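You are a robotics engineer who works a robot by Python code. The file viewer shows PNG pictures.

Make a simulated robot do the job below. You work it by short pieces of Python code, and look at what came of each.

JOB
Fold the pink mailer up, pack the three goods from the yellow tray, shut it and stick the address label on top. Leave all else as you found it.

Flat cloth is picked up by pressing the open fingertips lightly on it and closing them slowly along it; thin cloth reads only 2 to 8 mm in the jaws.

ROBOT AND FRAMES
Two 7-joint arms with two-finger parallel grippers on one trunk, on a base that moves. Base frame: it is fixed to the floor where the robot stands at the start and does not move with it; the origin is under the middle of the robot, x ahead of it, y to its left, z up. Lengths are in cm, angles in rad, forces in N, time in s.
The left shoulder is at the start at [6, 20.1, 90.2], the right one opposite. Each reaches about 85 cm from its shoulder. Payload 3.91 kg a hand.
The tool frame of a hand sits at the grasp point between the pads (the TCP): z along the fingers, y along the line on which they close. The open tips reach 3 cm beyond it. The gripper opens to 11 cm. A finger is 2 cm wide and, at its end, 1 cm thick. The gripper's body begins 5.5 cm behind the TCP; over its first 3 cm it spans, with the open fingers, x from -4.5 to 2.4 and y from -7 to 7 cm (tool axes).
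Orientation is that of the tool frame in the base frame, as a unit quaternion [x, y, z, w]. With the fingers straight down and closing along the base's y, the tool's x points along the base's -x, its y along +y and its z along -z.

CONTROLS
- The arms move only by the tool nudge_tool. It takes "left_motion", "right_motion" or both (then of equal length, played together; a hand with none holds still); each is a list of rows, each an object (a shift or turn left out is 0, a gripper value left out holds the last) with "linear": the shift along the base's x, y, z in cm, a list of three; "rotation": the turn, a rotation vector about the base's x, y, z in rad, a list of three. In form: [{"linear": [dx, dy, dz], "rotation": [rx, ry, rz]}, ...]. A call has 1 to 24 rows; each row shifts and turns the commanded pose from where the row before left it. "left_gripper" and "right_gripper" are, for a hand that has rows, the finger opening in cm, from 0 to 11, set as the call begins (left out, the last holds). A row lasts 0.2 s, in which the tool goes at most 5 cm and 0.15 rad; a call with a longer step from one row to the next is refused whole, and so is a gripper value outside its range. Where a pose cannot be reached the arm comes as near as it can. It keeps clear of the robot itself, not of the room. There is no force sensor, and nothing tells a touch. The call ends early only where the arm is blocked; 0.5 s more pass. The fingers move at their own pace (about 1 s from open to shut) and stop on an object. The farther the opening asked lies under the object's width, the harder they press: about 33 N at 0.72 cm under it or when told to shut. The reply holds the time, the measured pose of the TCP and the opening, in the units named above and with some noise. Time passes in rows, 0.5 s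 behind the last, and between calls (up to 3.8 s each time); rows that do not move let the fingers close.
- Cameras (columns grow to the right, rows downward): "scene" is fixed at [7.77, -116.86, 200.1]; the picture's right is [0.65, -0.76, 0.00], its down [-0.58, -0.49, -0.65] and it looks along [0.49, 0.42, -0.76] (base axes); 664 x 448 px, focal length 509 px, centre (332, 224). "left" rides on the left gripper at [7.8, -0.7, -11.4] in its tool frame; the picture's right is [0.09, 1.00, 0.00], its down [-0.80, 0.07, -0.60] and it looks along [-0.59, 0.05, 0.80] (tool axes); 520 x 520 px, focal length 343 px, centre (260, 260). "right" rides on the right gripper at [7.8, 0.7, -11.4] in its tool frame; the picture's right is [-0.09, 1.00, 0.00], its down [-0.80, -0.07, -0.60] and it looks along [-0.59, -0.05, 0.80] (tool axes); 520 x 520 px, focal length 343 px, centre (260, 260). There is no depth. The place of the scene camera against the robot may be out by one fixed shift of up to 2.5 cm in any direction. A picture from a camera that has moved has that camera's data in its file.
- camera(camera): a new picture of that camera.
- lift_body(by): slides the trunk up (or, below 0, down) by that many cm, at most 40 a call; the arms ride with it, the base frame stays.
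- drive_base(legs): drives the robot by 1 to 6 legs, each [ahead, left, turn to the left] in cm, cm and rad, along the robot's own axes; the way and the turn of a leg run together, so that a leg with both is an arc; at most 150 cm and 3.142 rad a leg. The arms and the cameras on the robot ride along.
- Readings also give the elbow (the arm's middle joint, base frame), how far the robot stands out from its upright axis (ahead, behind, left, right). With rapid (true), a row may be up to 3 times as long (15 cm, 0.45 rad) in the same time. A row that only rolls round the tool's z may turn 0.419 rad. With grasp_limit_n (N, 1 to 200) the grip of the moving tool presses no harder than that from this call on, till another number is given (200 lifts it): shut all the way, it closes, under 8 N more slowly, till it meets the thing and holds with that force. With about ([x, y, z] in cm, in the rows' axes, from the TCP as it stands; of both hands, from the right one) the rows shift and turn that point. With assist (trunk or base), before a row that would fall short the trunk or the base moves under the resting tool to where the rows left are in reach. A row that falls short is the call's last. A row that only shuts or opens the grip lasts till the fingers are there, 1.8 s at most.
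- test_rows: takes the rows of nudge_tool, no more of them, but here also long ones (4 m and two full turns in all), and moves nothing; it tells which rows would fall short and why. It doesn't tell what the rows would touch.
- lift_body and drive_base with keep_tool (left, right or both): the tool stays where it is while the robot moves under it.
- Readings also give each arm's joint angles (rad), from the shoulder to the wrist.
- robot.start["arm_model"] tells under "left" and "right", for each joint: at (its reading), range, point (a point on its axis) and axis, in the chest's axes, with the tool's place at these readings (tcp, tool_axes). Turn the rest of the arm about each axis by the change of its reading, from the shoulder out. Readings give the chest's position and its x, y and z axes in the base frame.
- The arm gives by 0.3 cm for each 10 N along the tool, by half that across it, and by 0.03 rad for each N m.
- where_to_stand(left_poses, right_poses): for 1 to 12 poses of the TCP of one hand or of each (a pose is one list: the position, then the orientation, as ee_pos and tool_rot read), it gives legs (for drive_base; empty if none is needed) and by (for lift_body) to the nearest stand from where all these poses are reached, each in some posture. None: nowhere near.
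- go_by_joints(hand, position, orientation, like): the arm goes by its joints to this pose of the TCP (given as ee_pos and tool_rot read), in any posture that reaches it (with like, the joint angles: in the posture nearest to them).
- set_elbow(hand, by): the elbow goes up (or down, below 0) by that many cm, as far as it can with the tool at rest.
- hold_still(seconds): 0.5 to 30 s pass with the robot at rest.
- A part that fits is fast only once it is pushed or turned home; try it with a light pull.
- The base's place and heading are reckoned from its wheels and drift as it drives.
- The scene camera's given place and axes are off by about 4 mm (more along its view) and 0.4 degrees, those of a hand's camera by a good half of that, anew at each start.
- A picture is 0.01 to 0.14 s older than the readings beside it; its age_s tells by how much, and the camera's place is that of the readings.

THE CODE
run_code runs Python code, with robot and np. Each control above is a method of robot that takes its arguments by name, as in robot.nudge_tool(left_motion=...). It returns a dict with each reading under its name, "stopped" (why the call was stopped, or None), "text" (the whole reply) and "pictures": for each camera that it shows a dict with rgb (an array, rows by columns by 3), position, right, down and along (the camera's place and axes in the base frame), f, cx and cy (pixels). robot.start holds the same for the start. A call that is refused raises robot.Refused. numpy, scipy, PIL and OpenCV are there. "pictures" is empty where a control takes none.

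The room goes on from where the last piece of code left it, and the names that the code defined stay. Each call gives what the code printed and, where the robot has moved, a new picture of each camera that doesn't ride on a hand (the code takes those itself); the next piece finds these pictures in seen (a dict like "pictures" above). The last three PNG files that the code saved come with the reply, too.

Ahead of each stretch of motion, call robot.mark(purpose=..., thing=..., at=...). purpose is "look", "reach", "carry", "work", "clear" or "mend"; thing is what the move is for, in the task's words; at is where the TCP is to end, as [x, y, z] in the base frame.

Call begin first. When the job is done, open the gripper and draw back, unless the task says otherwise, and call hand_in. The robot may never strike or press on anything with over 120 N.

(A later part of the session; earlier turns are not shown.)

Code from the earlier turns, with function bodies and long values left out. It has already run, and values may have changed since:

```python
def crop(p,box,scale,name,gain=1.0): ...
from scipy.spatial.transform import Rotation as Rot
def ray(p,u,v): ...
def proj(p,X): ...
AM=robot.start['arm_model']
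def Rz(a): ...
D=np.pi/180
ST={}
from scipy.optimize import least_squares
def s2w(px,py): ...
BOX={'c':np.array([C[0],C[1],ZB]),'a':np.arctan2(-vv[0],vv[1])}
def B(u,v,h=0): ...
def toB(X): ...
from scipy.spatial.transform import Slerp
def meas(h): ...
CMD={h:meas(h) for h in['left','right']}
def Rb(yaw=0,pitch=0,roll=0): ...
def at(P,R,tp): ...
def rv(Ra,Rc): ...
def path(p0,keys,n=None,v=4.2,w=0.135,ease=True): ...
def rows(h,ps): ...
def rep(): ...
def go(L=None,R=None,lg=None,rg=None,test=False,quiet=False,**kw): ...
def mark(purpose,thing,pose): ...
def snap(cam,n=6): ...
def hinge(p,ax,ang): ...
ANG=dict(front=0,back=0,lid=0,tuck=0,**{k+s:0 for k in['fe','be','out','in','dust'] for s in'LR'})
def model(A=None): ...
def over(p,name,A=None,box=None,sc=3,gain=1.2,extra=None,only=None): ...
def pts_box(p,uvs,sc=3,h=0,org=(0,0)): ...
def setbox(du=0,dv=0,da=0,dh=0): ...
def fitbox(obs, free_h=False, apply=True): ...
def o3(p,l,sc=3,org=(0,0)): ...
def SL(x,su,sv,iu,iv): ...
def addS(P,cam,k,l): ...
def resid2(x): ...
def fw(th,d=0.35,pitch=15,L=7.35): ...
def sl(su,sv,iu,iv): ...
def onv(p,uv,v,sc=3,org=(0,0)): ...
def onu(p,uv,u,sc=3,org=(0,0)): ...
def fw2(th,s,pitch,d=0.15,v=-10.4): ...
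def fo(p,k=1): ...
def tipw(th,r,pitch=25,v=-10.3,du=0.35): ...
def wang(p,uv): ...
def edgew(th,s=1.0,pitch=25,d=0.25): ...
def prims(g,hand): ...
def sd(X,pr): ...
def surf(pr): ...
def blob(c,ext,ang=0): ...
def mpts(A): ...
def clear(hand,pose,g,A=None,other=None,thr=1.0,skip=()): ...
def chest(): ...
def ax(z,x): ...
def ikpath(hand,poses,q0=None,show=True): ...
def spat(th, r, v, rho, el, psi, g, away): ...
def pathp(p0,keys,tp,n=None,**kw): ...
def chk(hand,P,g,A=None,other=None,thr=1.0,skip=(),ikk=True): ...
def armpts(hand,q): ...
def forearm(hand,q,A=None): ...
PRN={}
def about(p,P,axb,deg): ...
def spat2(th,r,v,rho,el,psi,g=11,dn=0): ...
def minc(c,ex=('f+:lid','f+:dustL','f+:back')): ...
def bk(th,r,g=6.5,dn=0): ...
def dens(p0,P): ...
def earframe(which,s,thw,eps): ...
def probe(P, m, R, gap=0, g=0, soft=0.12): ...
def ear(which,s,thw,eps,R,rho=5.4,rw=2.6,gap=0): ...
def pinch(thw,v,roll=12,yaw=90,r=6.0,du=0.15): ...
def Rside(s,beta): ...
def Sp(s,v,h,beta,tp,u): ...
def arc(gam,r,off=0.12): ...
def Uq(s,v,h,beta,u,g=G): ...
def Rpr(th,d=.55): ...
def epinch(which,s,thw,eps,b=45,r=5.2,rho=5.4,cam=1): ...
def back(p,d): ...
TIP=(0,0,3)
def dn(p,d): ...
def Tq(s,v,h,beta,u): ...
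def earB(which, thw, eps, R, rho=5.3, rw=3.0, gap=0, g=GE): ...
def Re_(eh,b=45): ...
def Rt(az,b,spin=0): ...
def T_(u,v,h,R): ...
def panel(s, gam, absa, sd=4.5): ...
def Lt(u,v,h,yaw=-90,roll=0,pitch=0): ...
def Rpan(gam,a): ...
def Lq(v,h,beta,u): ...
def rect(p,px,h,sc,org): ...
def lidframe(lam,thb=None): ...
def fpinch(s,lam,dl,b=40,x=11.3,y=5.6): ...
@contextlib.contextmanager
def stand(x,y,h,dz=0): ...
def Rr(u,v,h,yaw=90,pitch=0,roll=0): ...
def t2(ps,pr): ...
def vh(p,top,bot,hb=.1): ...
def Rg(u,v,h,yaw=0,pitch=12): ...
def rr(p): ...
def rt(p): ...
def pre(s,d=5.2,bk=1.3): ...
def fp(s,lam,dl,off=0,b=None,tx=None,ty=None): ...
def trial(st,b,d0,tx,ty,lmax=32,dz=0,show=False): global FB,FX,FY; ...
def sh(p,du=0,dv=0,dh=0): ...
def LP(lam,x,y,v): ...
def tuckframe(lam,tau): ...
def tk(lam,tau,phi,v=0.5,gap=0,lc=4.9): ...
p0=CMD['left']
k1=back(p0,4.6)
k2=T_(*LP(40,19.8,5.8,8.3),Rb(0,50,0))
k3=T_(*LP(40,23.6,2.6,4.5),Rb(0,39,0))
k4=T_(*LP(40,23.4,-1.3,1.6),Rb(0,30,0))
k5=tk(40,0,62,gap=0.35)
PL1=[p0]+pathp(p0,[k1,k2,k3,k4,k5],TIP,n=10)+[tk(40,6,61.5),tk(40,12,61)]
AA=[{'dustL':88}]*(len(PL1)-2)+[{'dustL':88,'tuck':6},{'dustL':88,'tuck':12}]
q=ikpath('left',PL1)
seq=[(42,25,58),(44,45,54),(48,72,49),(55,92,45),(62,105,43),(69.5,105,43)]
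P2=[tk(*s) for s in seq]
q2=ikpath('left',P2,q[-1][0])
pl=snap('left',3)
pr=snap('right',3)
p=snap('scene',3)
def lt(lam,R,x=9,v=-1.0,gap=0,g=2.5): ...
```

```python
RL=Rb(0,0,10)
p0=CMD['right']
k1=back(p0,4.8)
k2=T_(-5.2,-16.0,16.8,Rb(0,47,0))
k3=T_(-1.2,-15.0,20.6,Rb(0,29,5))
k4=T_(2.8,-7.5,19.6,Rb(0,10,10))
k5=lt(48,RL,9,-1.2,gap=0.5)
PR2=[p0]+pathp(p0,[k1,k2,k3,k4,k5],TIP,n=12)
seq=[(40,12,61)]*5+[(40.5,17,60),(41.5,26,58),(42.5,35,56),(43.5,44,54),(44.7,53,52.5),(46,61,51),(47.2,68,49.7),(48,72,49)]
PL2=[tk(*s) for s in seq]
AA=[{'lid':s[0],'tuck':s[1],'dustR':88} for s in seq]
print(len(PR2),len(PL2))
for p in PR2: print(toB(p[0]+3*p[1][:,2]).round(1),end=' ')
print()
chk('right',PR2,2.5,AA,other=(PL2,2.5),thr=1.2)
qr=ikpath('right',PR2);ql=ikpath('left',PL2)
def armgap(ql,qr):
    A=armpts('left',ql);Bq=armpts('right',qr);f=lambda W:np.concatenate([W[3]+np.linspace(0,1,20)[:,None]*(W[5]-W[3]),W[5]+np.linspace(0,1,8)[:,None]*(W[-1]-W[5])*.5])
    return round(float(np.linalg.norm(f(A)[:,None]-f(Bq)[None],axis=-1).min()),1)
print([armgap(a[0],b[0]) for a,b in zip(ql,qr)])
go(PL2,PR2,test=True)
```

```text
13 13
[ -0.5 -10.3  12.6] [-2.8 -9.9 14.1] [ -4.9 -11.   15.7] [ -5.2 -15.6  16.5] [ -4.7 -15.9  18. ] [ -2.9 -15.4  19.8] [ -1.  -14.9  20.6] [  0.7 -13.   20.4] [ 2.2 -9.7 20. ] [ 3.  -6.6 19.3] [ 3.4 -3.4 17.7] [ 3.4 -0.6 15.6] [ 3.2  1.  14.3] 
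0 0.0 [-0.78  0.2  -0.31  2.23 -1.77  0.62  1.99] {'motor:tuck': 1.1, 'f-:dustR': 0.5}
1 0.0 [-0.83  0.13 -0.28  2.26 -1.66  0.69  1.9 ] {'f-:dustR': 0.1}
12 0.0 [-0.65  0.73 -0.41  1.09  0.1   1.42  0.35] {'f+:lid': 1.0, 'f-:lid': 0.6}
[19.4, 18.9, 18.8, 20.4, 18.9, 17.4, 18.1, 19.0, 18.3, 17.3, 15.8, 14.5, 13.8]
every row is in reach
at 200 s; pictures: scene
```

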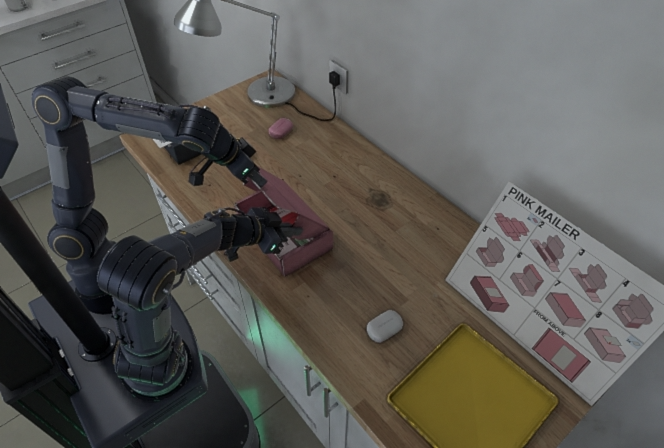

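```python
RL=Rb(0,0,16)
r1=sh(back(p0,2.2),0,-0.4,0);r2=sh(back(p0,5.0),0,-1.2,0)
k2=T_(-5.0,-15.6,16.8,Rb(0,48,1))
k3=T_(-1.2,-15.0,20.6,Rb(0,29,7))
k4=T_(2.8,-7.5,19.6,Rb(0,10,14))
k5=lt(48,RL,9,-1.2,gap=0.5)
PR2=[p0,r1,r2]+pathp(r2,[k2,k3,k4,k5],TIP,n=10)
print(len(PR2))
for p in PR2: print(toB(p[0]+3*p[1][:,2]).round(1),end=' ')
print()
chk('right',PR2,2.5,AA,other=(PL2,2.5),thr=1.2)
qr=ikpath('right',PR2);print([armgap(a[0],b[0]) for a,b in zip(ql,qr)])
assert len(PR2)==13
mark('work','tuck flap of the pink mailer',PL2[-1])
go(PL2,PR2,rg=2.5)
ANG.update(dustR=88,tuck=72,lid=48)
pl=snap('left',3);pr=snap('right',3);p=snap('scene',3)
over(pl,'l.png',ANG,box=(0,0,520,330),sc=2);over(pr,'r.png',ANG,box=(0,0,520,330),sc=2);over(p,'s.png',ANG,box=(200,100,400,300),sc=5,gain=1.5)
```

```text
13
[ -0.5 -10.3  12.6] [ -2.3 -10.6  13.8] [ -4.6 -11.3  15.4] [ -5.  -13.9  15.9] [ -4.9 -15.6  17.1] [ -3.7 -15.5  19. ] [ -1.8 -15.1  20.5] [ -0.  -14.   20.5] [  1.7 -10.9  20.2] [ 2.8 -7.4 19.6] [ 3.3 -4.  18. ] [ 3.4 -0.8 15.9] [ 3.2  1.  14.6] 
0 0.0 [-0.78  0.2  -0.31  2.23 -1.77  0.62  1.99] {'motor:tuck': 1.1, 'f-:dustR': 0.5}
1 0.0 [-0.81  0.12 -0.29  2.26 -1.69  0.66  1.91] {'f-:dustR': 0.8}
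12 0.0 [-0.63  0.7  -0.43  1.13  0.2   1.37  0.28] {'f-:lid': 0.6}
[19.4, 19.3, 19.6, 20.3, 20.1, 18.2, 18.2, 19.8, 19.7, 18.7, 17.2, 15.8, 15.1]
t 203.8 chest [17.05, -35.56, 103.32]
left box [-8.87  0.41 18.04] err [-0.   -0.09 -0.02] [ 0.001 -0.     0.   ] g 2.5 q [-0.73  0.32  0.21  1.92 -1.06  0.97  1.43]
right box [ 3.01  0.09 17.58] err [-0.21 -0.05  0.15] [ 0.002 -0.002  0.002] g 2.52 q [-0.61  0.68 -0.38  1.14  0.17  1.36  0.3 ]
at 204 s; pictures: scene, l.png, r.png, s.png
```

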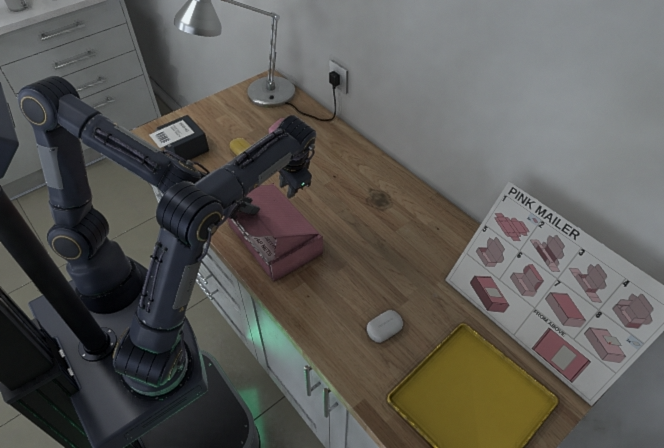

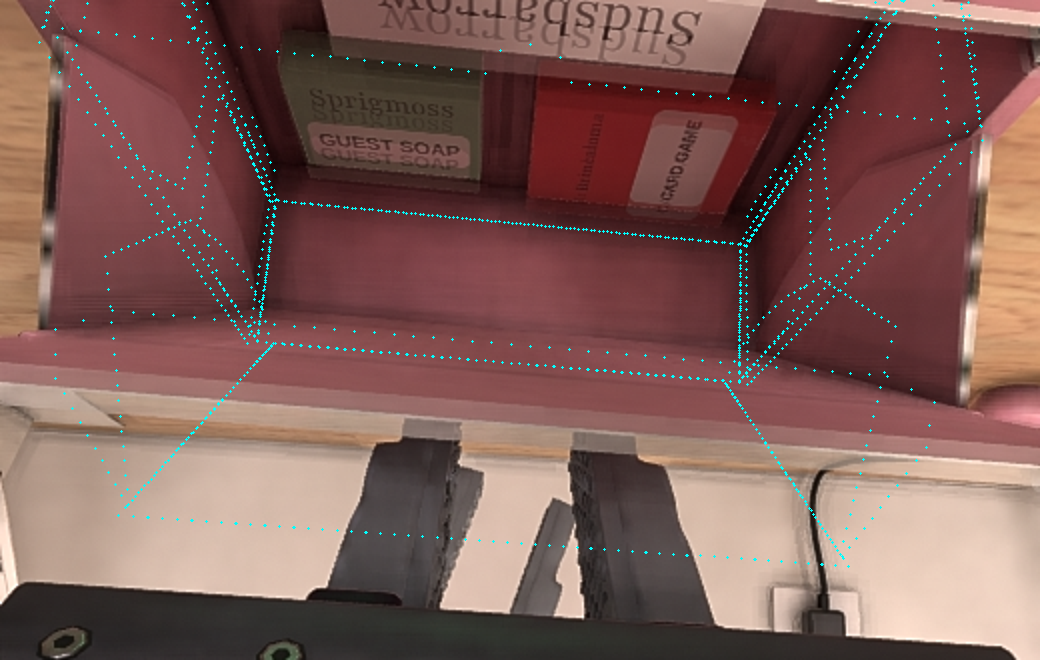

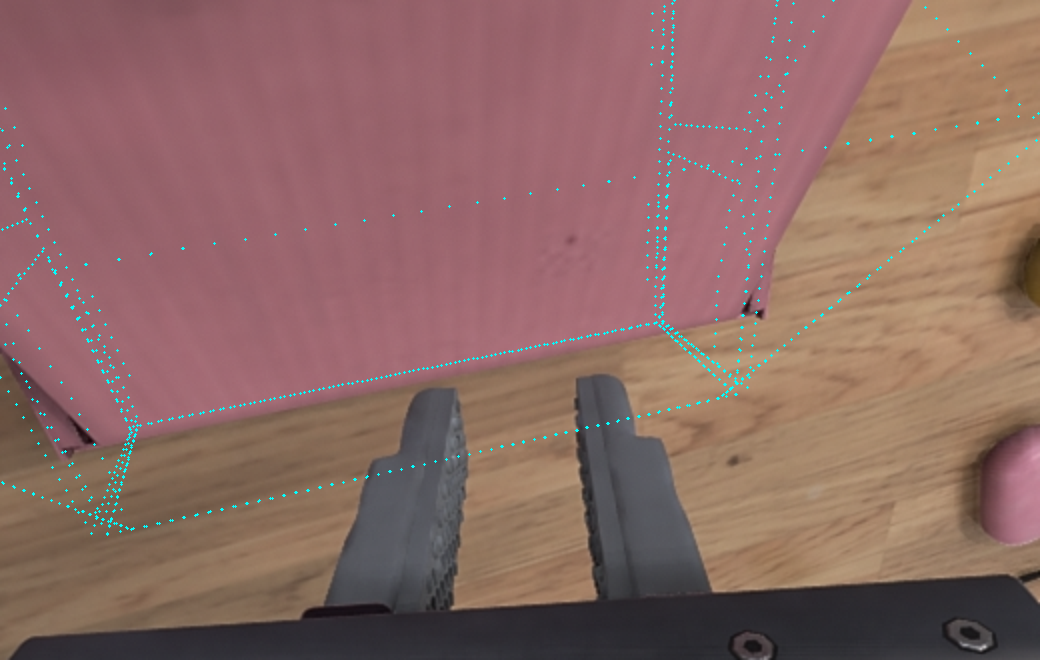

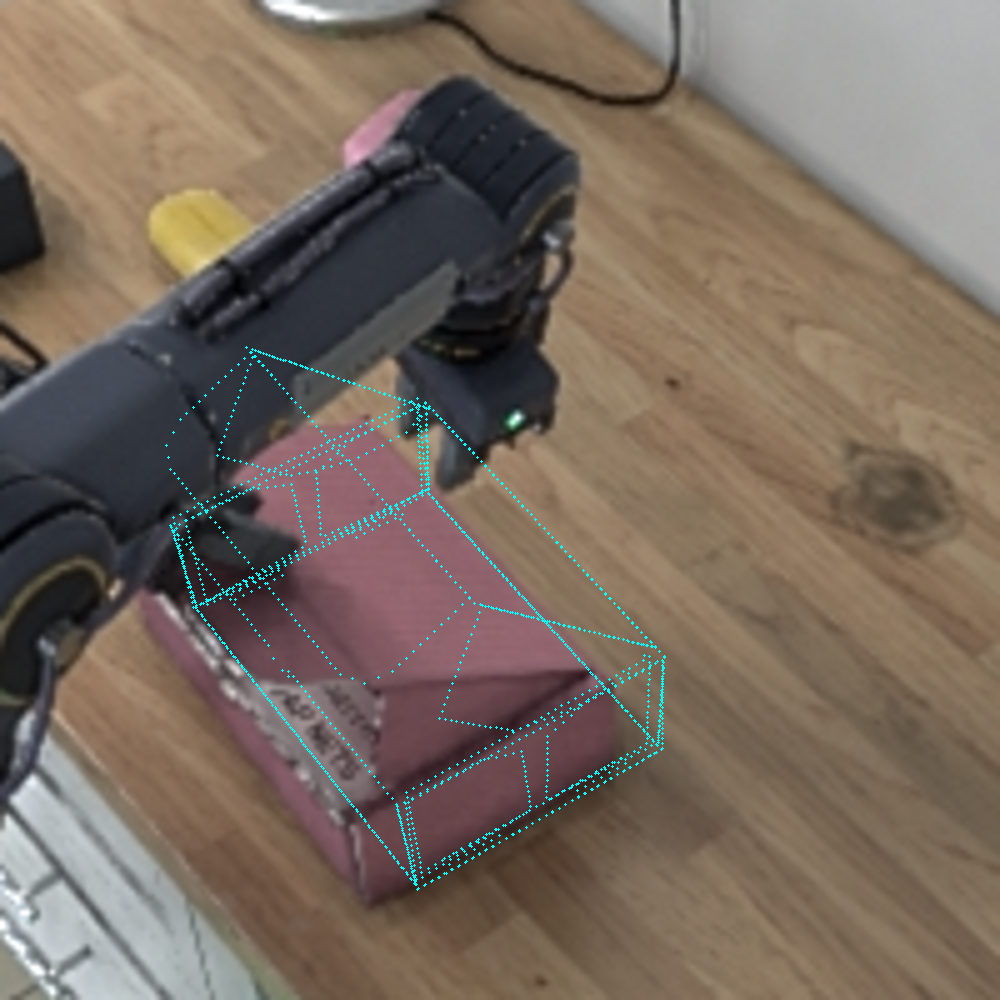

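```python
pl=snap('left',3);pr=snap('right',3);p=snap('scene',6);rep()
crop(pl,(0,0,520,330),2,'l.png',1.3);crop(pr,(0,0,520,330),2,'r.png',1.2);crop(p,(210,165,340,295),8,'s.png',1.7)
```

```text
left box [-8.87  0.41 18.04] err [-0.   -0.09 -0.02] [ 0.001 -0.     0.   ] g 2.5 q [-0.73  0.32  0.21  1.92 -1.06  0.97  1.43]
right box [ 3.01  0.09 17.58] err [-0.21 -0.05  0.15] [ 0.002 -0.002  0.002] g 2.52 q [-0.61  0.68 -0.38  1.14  0.17  1.36  0.3 ]
at 204 s; pictures: l.png, r.png, s.png
```

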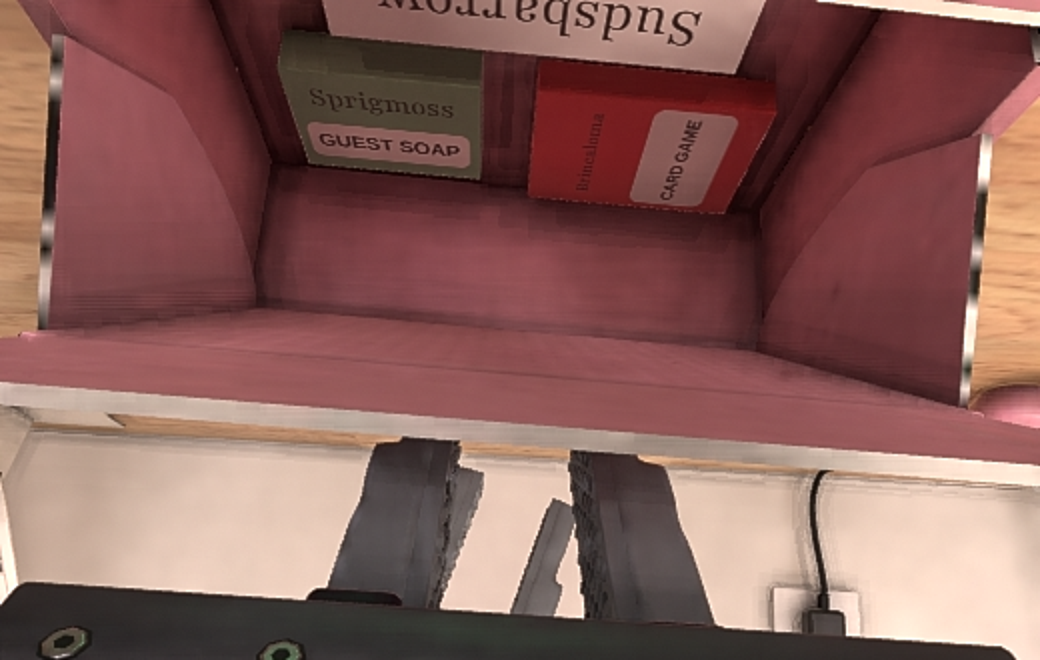

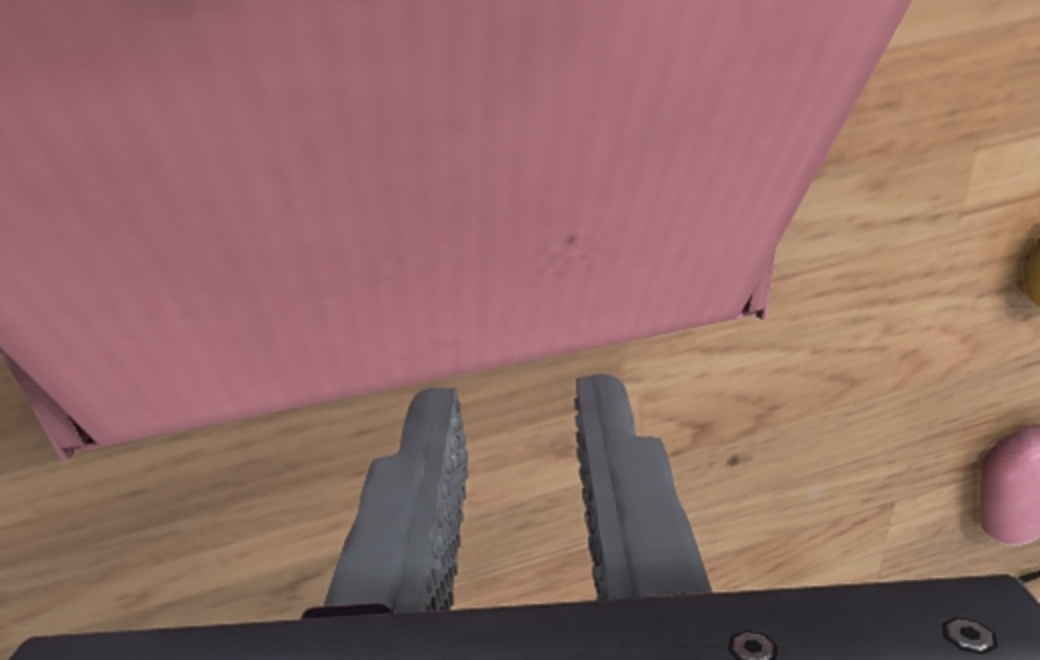

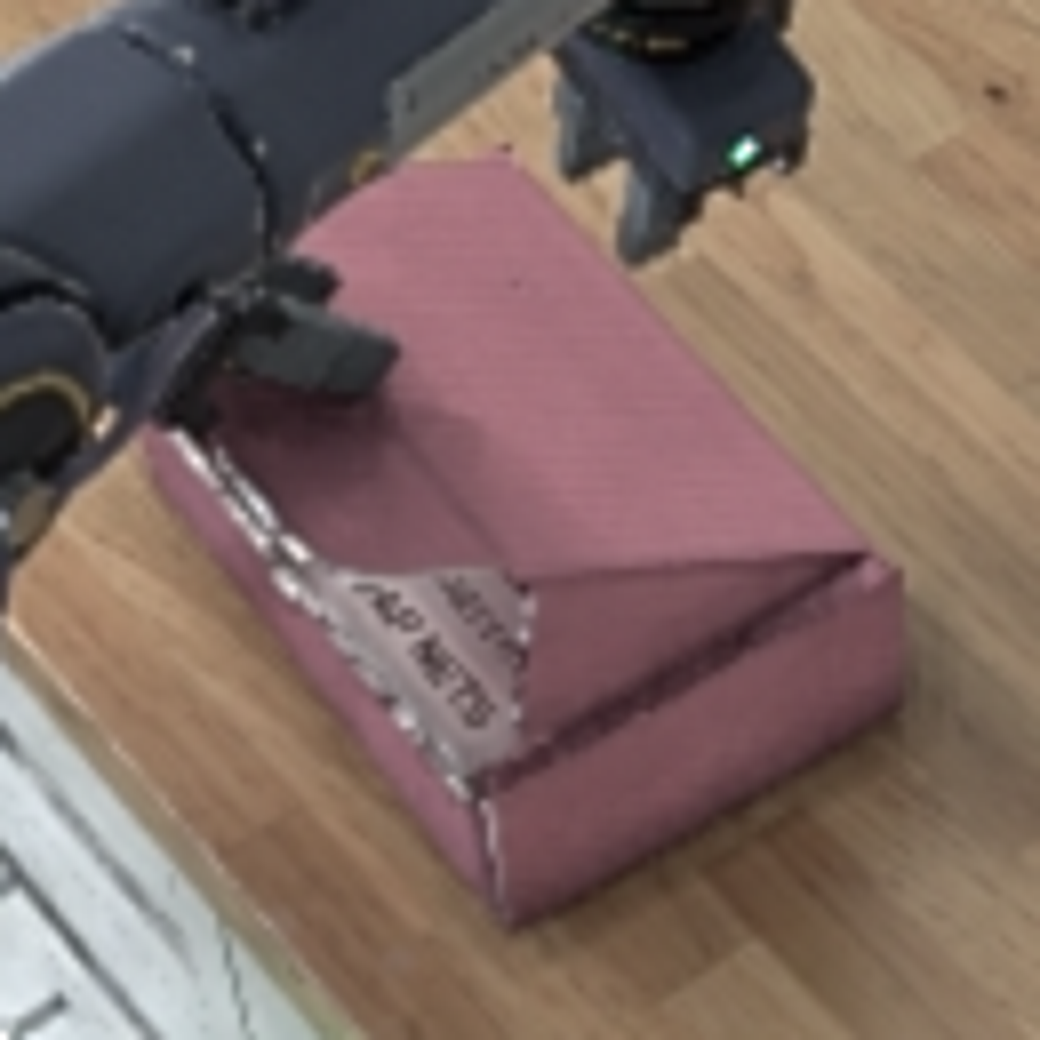

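```python
def fitstate(obs,lines=(),x0=None,keys=('lid','tuck'),apply=True,wsc=0.5):
    A0=dict(ANG);c0=BOX['c'].copy();a0=BOX['a']
    def f(x):
        A=dict(A0);A.update({k:v for k,v in zip(keys,x[3:])});M=model(A)
        c=c0+Rz(a0)@np.array([x[0],x[1],0]);R=Rz(a0+x[2]);r=[]
        g=lambda m:c+R@(M[m[0]][m[1]] if isinstance(m[0],str) else np.array(m,float))
        for p,uv,m in obs:
            X=g(m);dist=(X-p['position'])@p['along'];w=wsc if p['cam']=='scene' else 1
            r+=list(w*(proj(p,X)-uv)*dist/p['f'])
        for p,uv,(m1,m2) in lines:
            X1,X2=g(m1),g(m2);d=ray(p,*uv);d=d[1] if isinstance(d,tuple) else d
            n=np.cross(d,X2-X1);r.append((X1-p['position'])@n/np.linalg.norm(n))
        return np.array(r)
    s=least_squares(f,np.r_[0,0,0,[A0[k] for k in keys]] if x0 is None else x0);print('fit',s.x.round(3),'res',s.fun.round(2))
    if apply: setbox(*s.x[:3]);ANG.update({k:float(v) for k,v in zip(keys,s.x[3:])})
obs=o3(pr,[((97,445),('lid',0)),((742,316),('lid',3)),((67,458),(7.75,-11.87,7.45)),((767,318),(7.75,11.87,7.45))],2)
obs+=o3(pl,[((272,163),(7.55,-10.95,0)),((760,208),(7.55,10.95,0)),((57,37),('dustR',5)),((987,136),('dustL',5)),((44,330),('dustR',6)),((965,405),('dustL',6))],2)
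obs+=o3(p,[((512,577),('lid',1)),((868,553),('lid',0)),((335,570),('tuck',2)),((510,925),(-7.75,-11.87,-.2)),((900,705),(7.75,-11.87,-.2))],8,(210,165))
ln=[(pl,(0,392/2),(('tuck',3),('tuck',4))),(pl,(520,473/2),(('tuck',3),('tuck',4)))]
fitstate(obs,ln,x0=[-3,0,0,62,25,86.5],keys=('lid','tuck','back'))
over(pl,'l.png',ANG,box=(0,0,520,330),sc=2);over(pr,'r.png',ANG,box=(0,0,520,330),sc=2);over(p,'s.png',ANG,box=(210,165,340,295),sc=8,gain=1.7)
rep()
T,R=meas('left');C,t,m=tuckframe(ANG['lid'],ANG['tuck'])
for s in(1,-1):
    X=toB(T+R@np.array([s,0,3]));print(s,X.round(2),'l',(X-C)@t,'off',(X-C)@m)
print(C)
```

```text
fit [-2.6490e+00  3.6400e-01 -1.0000e-03  5.7709e+01  1.4360e+00  9.0683e+01] res [ 0.06 -0.03 -0.24  0.02 -0.25  0.11  0.03  0.    0.26 -0.07  0.02  0.03
  0.11 -0.14  0.21 -0.16  0.16  0.1   0.01  0.14  0.17  0.07  0.22  0.02
 -0.09  0.11  0.05  0.28  0.19  0.15  0.02  0.03]
left box [-6.22  0.04 18.04] err [-0.   -0.09 -0.02] [ 0.001 -0.     0.   ] g 2.5 q [-0.73  0.32  0.21  1.92 -1.06  0.97  1.43]
right box [ 5.66 -0.27 17.58] err [-0.21 -0.05  0.15] [ 0.002 -0.002  0.002] g 2.52 q [-0.61  0.68 -0.38  1.14  0.17  1.36  0.3 ]
1 [-5.    0.04 15.12] l 0.056880284747354404 off 0.2535513898721148
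-1 [-3.5   0.04 16.43] l -0.5876887889093978 off 2.1468368751082596
[-5.08275278  0.         14.87257582]
at 204 s; pictures: l.png, r.png, s.png
```

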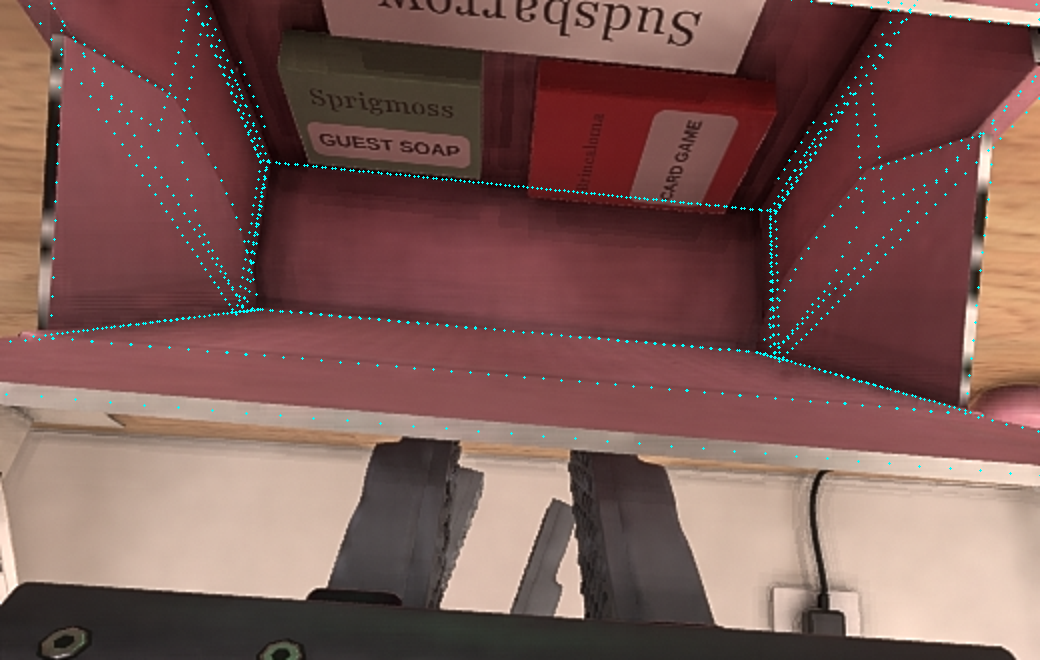

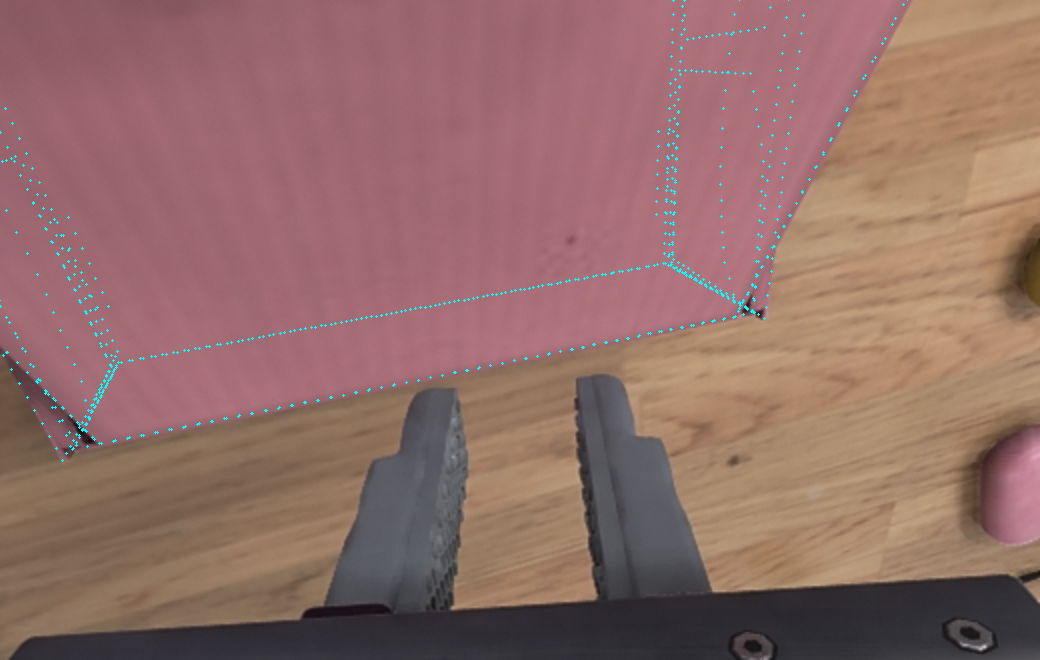

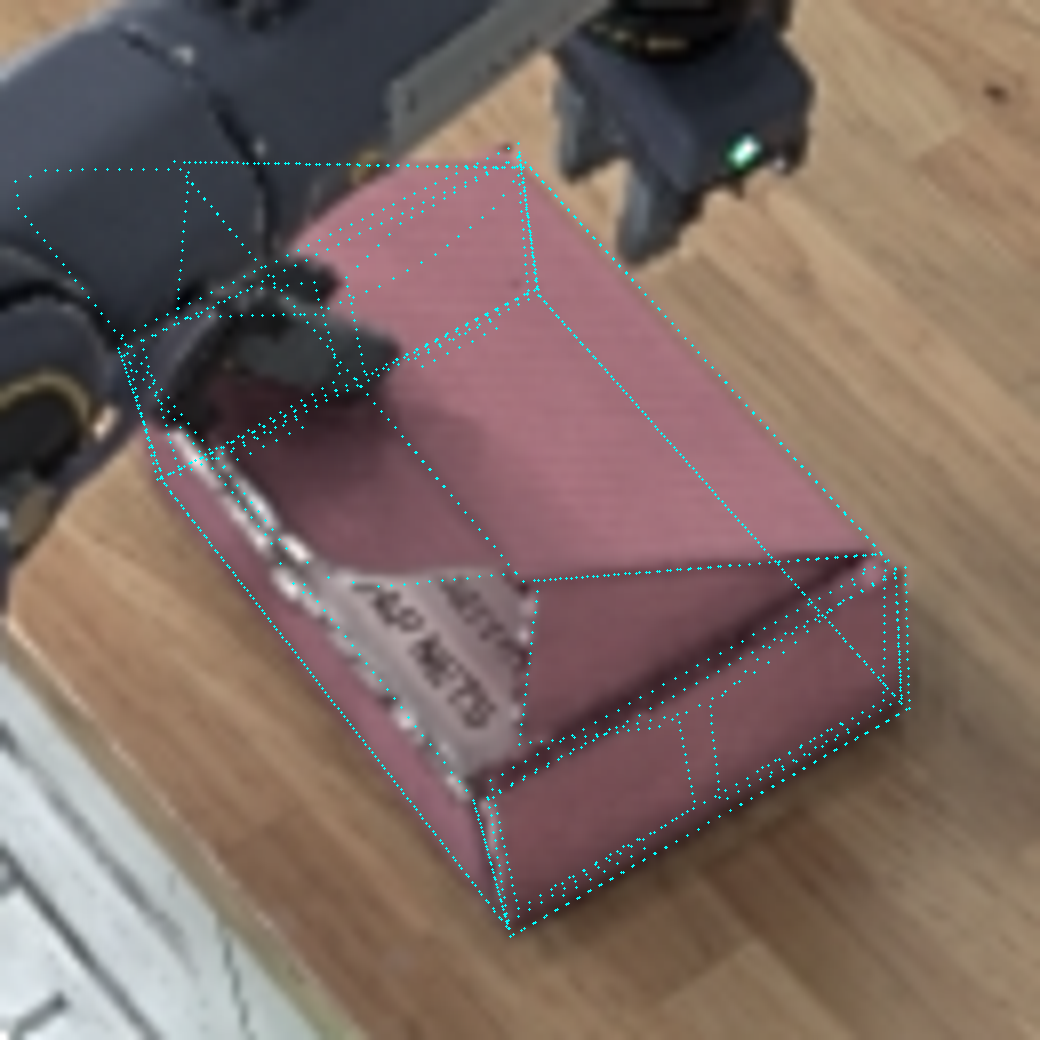

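```python
am=robot.start['arm_model']['left']
print([j['range'] for j in am['joints']] if 'joints' in am else am)
print({k:ST[k] for k in ST if 'base' in k or 'out' in k or 'chest' in k})
for k,v in PRN.items(): print(k,toB(np.array(v)).round(1))
print(toB(armpts('left',np.array(ST['left_joint angles']))).round(1) if False else [toB(x).round(1) for x in armpts('left',np.array(ST['left_joint angles']))])
```

```text
{'at': [-0.13142, -0.07976, 0.04136, 1.28142, -0.37193, 1.97589, 0.03072], 'range': [[-2.25147, 2.25147], [-1.46608, 2.05949], [-2.56563, 2.56563], [0.03491, 2.6529], [-2.86234, 2.86234], [-2.00713, 2.00713], [-3.00197, 3.00197]], 'point': [[5.93, 14.63, -15.09], [5.91, 20.15, 0.03], [5.1, 23.72, 9.48], [3.21, 32.04, 31.55], [12.38, 31.76, 35.5], [31.86, 31.17, 43.88], [31.87, 31.16, 36.88]], 'axis': [[-0.0009, 0.343, 0.9394], [0.1314, 0.9312, -0.3399], [0.0799, -0.3517, -0.9327], [0.1722, 0.9265, -0.3346], [-0.9182, 0.0279, -0.3951], [0.0308, 0.9995, -0.0008], [-0.0009, 0.0008, 1.0]], 'slides': [False, False, False, False, False, False, False], 'tcp': [31.88, 31.15, 23.38], 'tool_axes': [[-1.0, 0.0001, -0.0009], [0.0001, 1.0, -0.0008], [0.0009, -0.0008, -1.0]]}
@contextlib.contextmanager
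{'stands out': [57.8, 28.7, 31.6, 29.8], 'chest position': [17.05, -35.56, 103.32], 'chest axes': [[0.9797, -0.2007, -0.0017], [0.2007, 0.9797, 0.0001], [0.0016, -0.0004, 1.0]], "left joints allow a turn about the tool's z of": [4.538, -1.571], "right joints allow a turn about the tool's z of": [2.967, -3.665]}
tFR [-8.8 42.8  6.8]
tFL [-9.2 54.5  6.8]
tRR [ 1.6 43.2  7.1]
tRL [ 1.3 54.8  7. ]
bFR [-8.9 42.8  0. ]
bRR [ 1.7 43.   0.2]
lFR [-12.3  44.8   7. ]
lFL [-12.6  52.2   7.4]
lRL [-1.2 52.5  7.6]
lRR [-0.8 45.1  7.2]
[array([-42. ,  15.4,  -3.1]), array([-42.1,  20.9,  12. ]), array([-39.8,  22.3,  21.8]), array([-34.2,  25.4,  44.6]), array([-29.6,  17.3,  41. ]), array([-19.7,   0. ,  33.6]), array([-15.1,   0.1,  28.3])]
at 204 s; pictures: none, as the robot has not moved
```

```python
def LAM(al): return 180-al-ANG['back']
def Rf(phi,side,yaw=0):
    # hand pointing +u, phi below the horizontal, closing in the u-h plane; side=+1 camera on the left
    z=np.array([np.cos(phi*D),0,-np.sin(phi*D)]);x=np.array([0,side,0.])
    return Rz(BOX['a']+yaw*D)@np.array([x,np.cross(z,x),z]).T
LT=4.7
def tpinch(al,tau,v,side,off=0,lt_=None):
    C,t,m=tuckframe(LAM(al),tau);return T_(*(C+((lt_ or LT)+off)*t+np.array([0,v,0])),Rf(al-tau,side))
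def tfork(al,tau,phi,v,side,g,gap=0):
    C,t,m=tuckframe(LAM(al),tau);R=Rf(phi,side);up=np.sign(R[2,1])
    yb=Rz(-BOX['a'])@R[:,1]*up;s=np.clip(-(yb@m)/0.1,0,1)
    return at(B(*(C+(LT-s)*t+(0.115+gap)*m+np.array([0,v,0]))),R,(0,up*(g/2+s),3))
def limmargin(h,q):
    rg=np.array(AM[h]['range']);return np.minimum(q-rg[:,0],rg[:,1]-q).min()
x0,y0=17.05,-35.56
for side in(1,-1):
  for du,dv,dz in[(0,0,0),(0,0,-12),(-8,0,0),(-14,0,0),(-10,0,-8),(-10,8,-5)]:
    d=Rz(BOX['a'])@np.array([du,dv,0])
    with stand(x0+d[0],y0+d[1],-0.202,dz):
        keys=[tpinch(31.6,0,1,side,3),tpinch(31.6,0,1,side),tpinch(42,30,1,side),tpinch(47,62,1,side),tfork(44,72,10,1,side,5),tfork(36,92,30,1,side,5),tfork(24,104,35,1,side,5)]
        P=path(CMD['left'],keys);q=ikpath('left',P);E=[x[1] for x in q];Q=np.array([x[0] for x in q])
        k=int(np.argmax([p[1][2,2] for p in P]))
        print(side,(du,dv,dz),'maxerr',round(max(E),1),'marg',round(min(limmargin('left',x) for x in Q),2),'maxdq',np.abs(np.diff(Q,axis=0)).max().round(2),'q up',Q[k].round(2),'q end',Q[-1].round(2),'elbow',toB(armpts('left',Q[k])[3]).round(0))
```

```text
1 (0, 0, 0) maxerr 0.0 marg 0.13 maxdq 0.19 q up [-0.94  0.82  0.08  2.41 -2.25  1.88  1.24] q end [-0.75  0.49  0.31  2.33 -1.71  1.05  0.72] elbow [-27.  11.  41.]
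1 (0, 0, -12) maxerr 0.0 marg 0.32 maxdq 0.19 q up [-0.86  0.38  0.27  2.33 -2.21  1.61  0.79] q end [-0.76  0.21  0.37  2.13 -1.32  1.07  0.18] elbow [-34.  23.  33.]
1 (-8, 0, 0) maxerr 0.0 marg 0.29 maxdq 0.22 q up [-0.77  0.82  0.    2.24 -2.49  1.72  1.16] q end [-0.65  0.56  0.17  2.16 -1.83  0.9   0.61] elbow [-32.  13.  40.]
1 (-14, 0, 0) maxerr 0.0 marg 0.25 maxdq 0.25 q up [-0.67  0.85 -0.03  2.08 -2.61  1.58  1.13] q end [-0.6   0.63  0.09  1.99 -1.85  0.79  0.51] elbow [-36.  14.  38.]
1 (-10, 0, -8) maxerr 0.0 marg 0.37 maxdq 0.22 q up [-0.71  0.58  0.09  2.16 -2.5   1.5   0.93] q end [-0.64  0.41  0.21  2.   -1.55  0.87  0.22] elbow [-38.  20.  35.]
1 (-10, 8, -5) maxerr 0.0 marg 0.47 maxdq 0.19 q up [-0.91  0.81  0.01  1.97 -2.36  1.54  0.95] q end [-0.76  0.65  0.22  1.85 -1.57  0.98  0.34] elbow [-37.  19.  35.]
-1 (0, 0, 0) maxerr 1.7 marg 0.03 maxdq 1.18 q up [-2.22  2.03 -1.4   2.41  0.41 -0.28  2.88] q end [-2.01  1.02 -1.27  2.33 -0.1   0.04  2.6 ] elbow [-60.  -7.   6.]
-1 (0, 0, -12) maxerr 3.2 marg 0.03 maxdq 2.07 q up [-2.06  1.95 -1.96  2.33  2.37  0.42  0.56] q end [-2.11  1.38 -1.91  2.13  1.07  0.77  1.33] elbow [-56. -10.  -2.]
-1 (-8, 0, 0) maxerr 0.0 marg 0.03 maxdq 1.11 q up [-1.88  2.03 -1.5   2.24  0.43 -0.43  2.86] q end [-1.7   1.02 -1.2   2.16 -0.29 -0.03  2.66] elbow [-58. -12.   8.]
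-1 (-14, 0, 0) maxerr 0.0 marg 0.03 maxdq 0.67 q up [-1.66  2.03 -1.58  2.08  0.43 -0.47  2.86] q end [-1.49  1.02 -1.13  1.99 -0.41 -0.04  2.71] elbow [-58. -13.   8.]
-1 (-10, 0, -8) maxerr 0.0 marg 0.03 maxdq 0.65 q up [-1.78  1.84 -1.72  2.16  0.06 -0.45  2.97] q end [-1.69  0.75 -1.19  2.   -0.57  0.24  2.72] elbow [-58. -12.   7.]
-1 (-10, 8, -5) maxerr 0.0 marg 0.03 maxdq 0.71 q up [-1.86  1.98 -1.67  1.97  0.2  -0.16  2.97] q end [-1.7   1.01 -1.12  1.85 -0.21  0.28  2.6 ] elbow [-60.  -4.   5.]
at 204 s; pictures: none, as the robot has not moved
```

```python
al0=180-ANG['back']-ANG['lid'];ta0=ANG['tuck'];print(al0)
C,t,m=tuckframe(ANG['lid'],ta0)
p0=CMD['left'];Rend=Rf(al0-ta0,1);sl=Slerp([0,1],Rot.from_matrix([p0[1],Rend]))
VT=0.5
def kk(l,o,f): return T_(*(C+l*t+o*m+np.array([0,VT,0])),sl(f).as_matrix())
PL3=pathp(p0,[kk(1.2,2.3,.13),kk(5.2,3.2,.42),kk(8.3,2.3,.74),kk(8.4,0,1)],TIP)
pR=lt(LAM(47),RL,7.8,-1.2,gap=0.12)
PR3=path(CMD['right'],[pR],n=4)
print(len(PL3))
chk('left',PL3,2.5,None,other=(PR3,2.5),thr=1.3)
chk('right',PR3,2.5,None,other=(PL3,2.5),thr=1.3)
fold=[(34,2),(38.5,7),(43,15),(46,25),(47,34),(47,42),(47,50),(47,57),(47,61)]
F=[tpinch(a,b,VT,1) for a,b in fold]
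fork=[(46,65,-8),(44.5,70,0),(42.5,76,8),(40,83,16),(37,90,24),(33.5,97,31),(29,103,35),(24,104,35)]
K=[tfork(a,b,c,VT,1,5) for a,b,c in fork]
allp=PL3+[tpinch(al0,ta0,VT,1)]+F+K
print(robot.test_rows(left_motion=rows('left',[PL3[3],PL3[7],PL3[-1],tpinch(al0,ta0,VT,1)]+F+K))['text'])
for (a,b,c),p_ in zip(fork,K): print(a,b,c,toB(p_[0]).round(1),clear('left',p_,5,{'lid':LAM(a),'tuck':b},other=(lt(LAM(a),RL,7.8,-1.2),2.5),thr=1.5))
```

```text
31.608589476722486
12
0 0.0 [-0.73  0.31  0.22  1.91 -1.07  0.99  1.35] {'f+:lid': 1.0, 'f-:lid': 0.8, 'f+:tuck': 0.8, 'f-:tuck': 0.5}
1 0.0 [-0.75  0.3   0.24  1.92 -1.08  1.04  1.22] {'f-:tuck': 0.9, 'motor:HAND': 2.5}
2 0.0 [-0.77  0.28  0.26  1.92 -1.1   1.09  1.11] {'f-:tuck': 1.1, 'motor:HAND': 2.5}
3 0.0 [-0.79  0.26  0.28  1.94 -1.12  1.13  1.  ] {'f-:tuck': 1.2}
4 0.0 [-0.82  0.25  0.3   1.96 -1.14  1.16  0.9 ] {'f-:tuck': 1.0}
5 0.0 [-0.84  0.23  0.32  1.99 -1.17  1.19  0.8 ] {'f-:tuck': 0.6}
6 0.0 [-0.86  0.22  0.34  2.02 -1.19  1.2   0.7 ] {'f-:tuck': 0.5}
7 0.0 [-0.87  0.2   0.35  2.05 -1.21  1.22  0.6 ] {'f-:tuck': 1.1}
11 0.0 [-0.89  0.19  0.38  2.21 -1.35  1.18  0.33] {}
1 0.0 [-0.63  0.66 -0.39  1.21  0.17  1.33  0.31] {'cam:HAND': 2.4}
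2 0.0 [-0.65  0.64 -0.39  1.25  0.16  1.31  0.31] {'cam:HAND': 2.4}
3 0.0 [-0.65  0.63 -0.39  1.27  0.16  1.29  0.31] {}
every row is in reach
46 65 -8 [-9.9  0.5 13.5] {'f+:tuck': 0.0}
44.5 70 0 [-10.3   0.5  13.1] {'f+:tuck': 0.0}
42.5 76 8 [-10.7   0.5  12.6] {'f-:front': 1.3, 'f+:tuck': 0.0}
40 83 16 [-10.9   0.5  11.9] {'f-:front': 1.0, 'f+:tuck': 0.0}
37 90 24 [-11.    0.5  11.3] {'f-:front': 1.2, 'f+:tuck': 0.1}
33.5 97 31 [-10.9   0.5  10.6] {'f+:tuck': 0.1}
29 103 35 [-11.    0.5   9.6] {'f+:tuck': 0.1}
24 104 35 [-11.2   0.5   8.4] {'f+:tuck': 0.2}
at 204 s; pictures: scene
```

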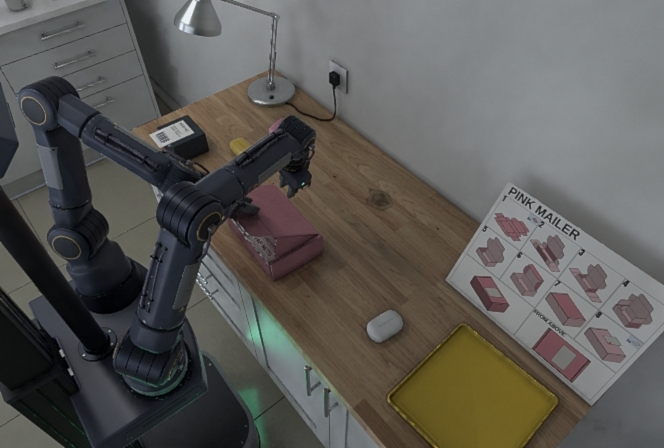

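```python
PL3=pathp(p0,[kk(1.2,2.4,.13),kk(5.2,3.6,.42),kk(8.3,2.5,.74),kk(8.4,0,1)],TIP)
PR3=[CMD['right']]*3+path(CMD['right'],[pR],n=6)
mark('mend','tuck flap of the pink mailer',PL3[-1])
go(PL3,PR3)
_=robot.camera(camera='left')
pl=snap('left',2);pr=snap('right',2);p=snap('scene',3)
over(pl,'l.png',ANG,box=(0,0,520,330),sc=2);over(pr,'r.png',ANG,box=(0,0,520,330),sc=2);over(p,'s.png',ANG,box=(210,165,340,295),sc=8,gain=1.7)
```

```text
t 206.8 chest [17.0, -35.53, 103.32]
left box [-14.99   0.46  20.74] err [-0.05 -0.04  0.14] [ 0.006 -0.    -0.002] g 2.48 q [-0.89  0.19  0.39  2.2  -1.34  1.18  0.31]
right box [ 3.41  0.15 16.42] err [-0.01  0.02 -0.04] [-0.    -0.002  0.   ] g 2.52 q [-0.65  0.63 -0.38  1.27  0.16  1.29  0.32]
at 207 s; pictures: scene, l.png, r.png, s.png
```

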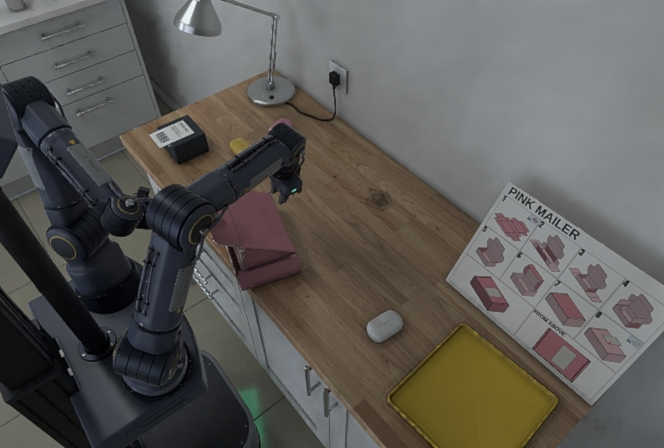

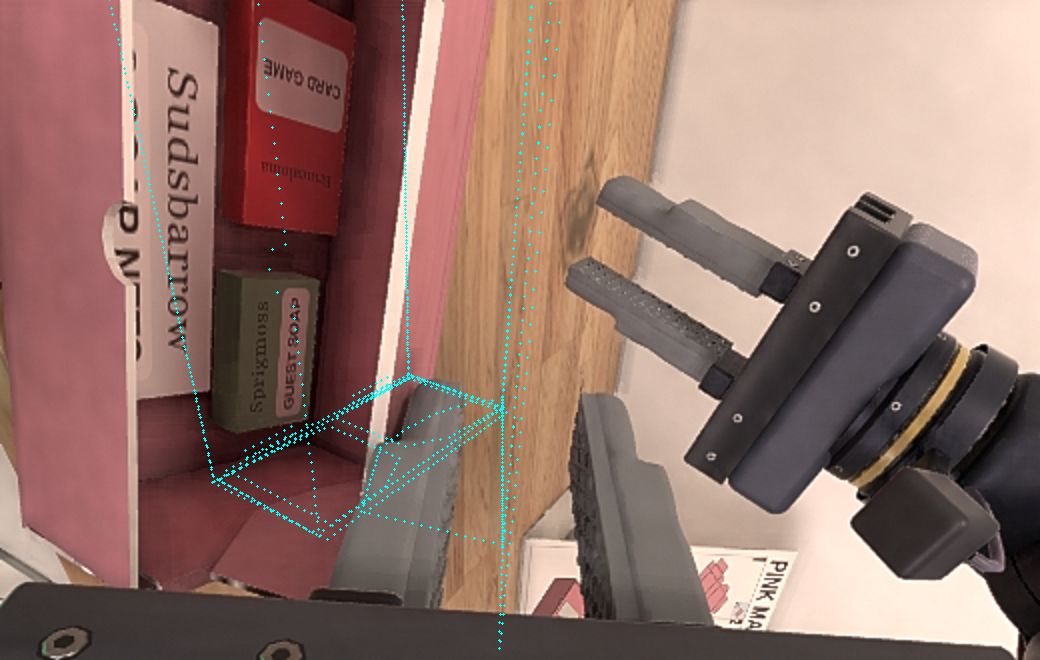

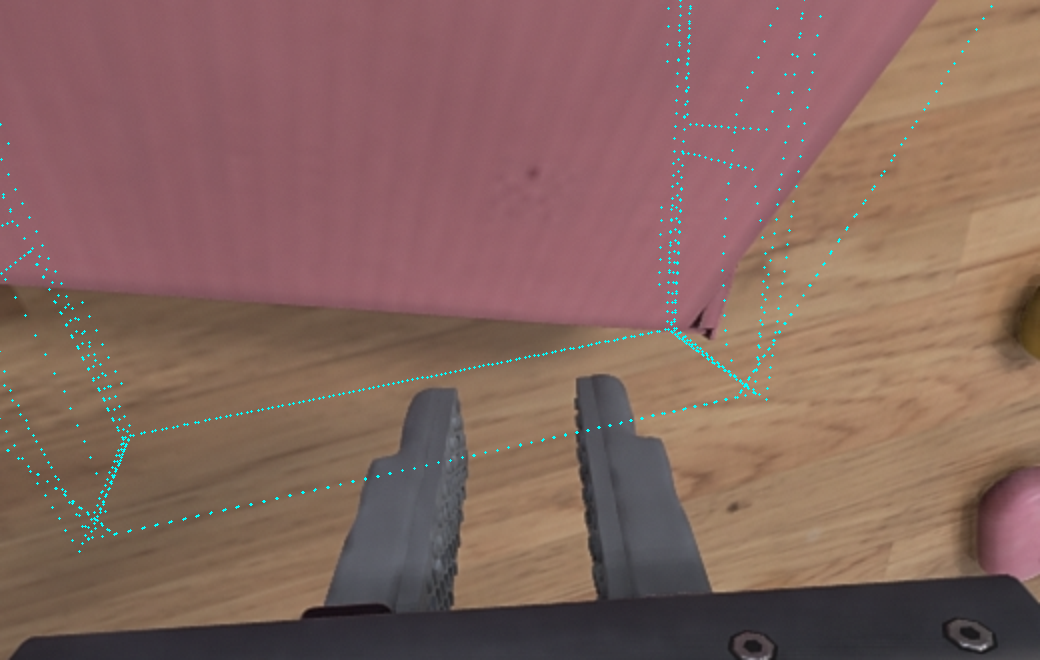

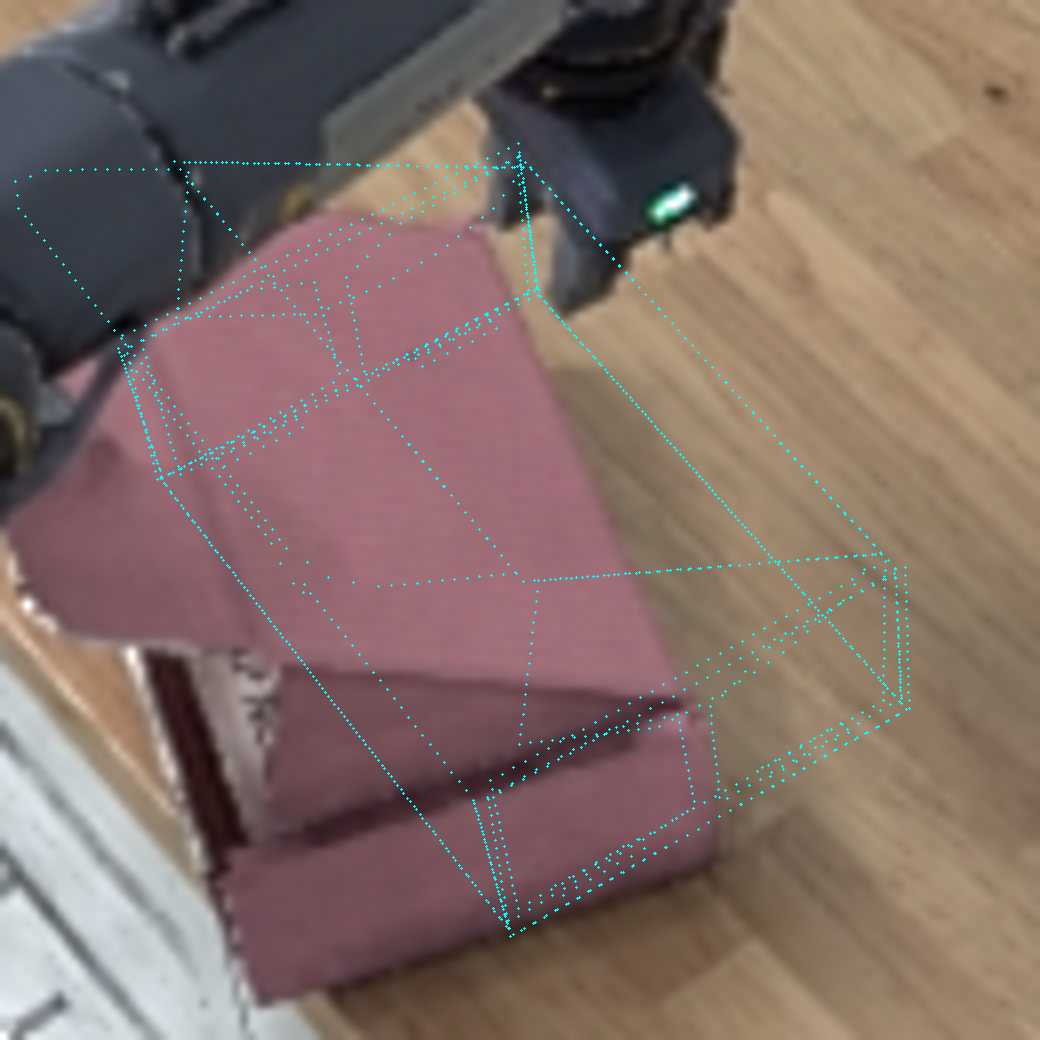

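```python
pl=snap('left',3);pr=snap('right',3);p=snap('scene',6);rep()
crop(pl,(0,0,520,330),2,'l.png',1.2);crop(pr,(0,0,520,330),2,'r.png',1.2);crop(p,(195,175,325,305),8,'s.png',1.7)
```

```text
left box [-14.99   0.46  20.74] err [-0.05 -0.04  0.14] [ 0.006 -0.    -0.002] g 2.48 q [-0.89  0.19  0.39  2.2  -1.34  1.18  0.31]
right box [ 3.41  0.15 16.42] err [-0.01  0.02 -0.04] [-0.    -0.002  0.   ] g 2.52 q [-0.65  0.63 -0.38  1.27  0.16  1.29  0.32]
at 207 s; pictures: l.png, r.png, s.png
```

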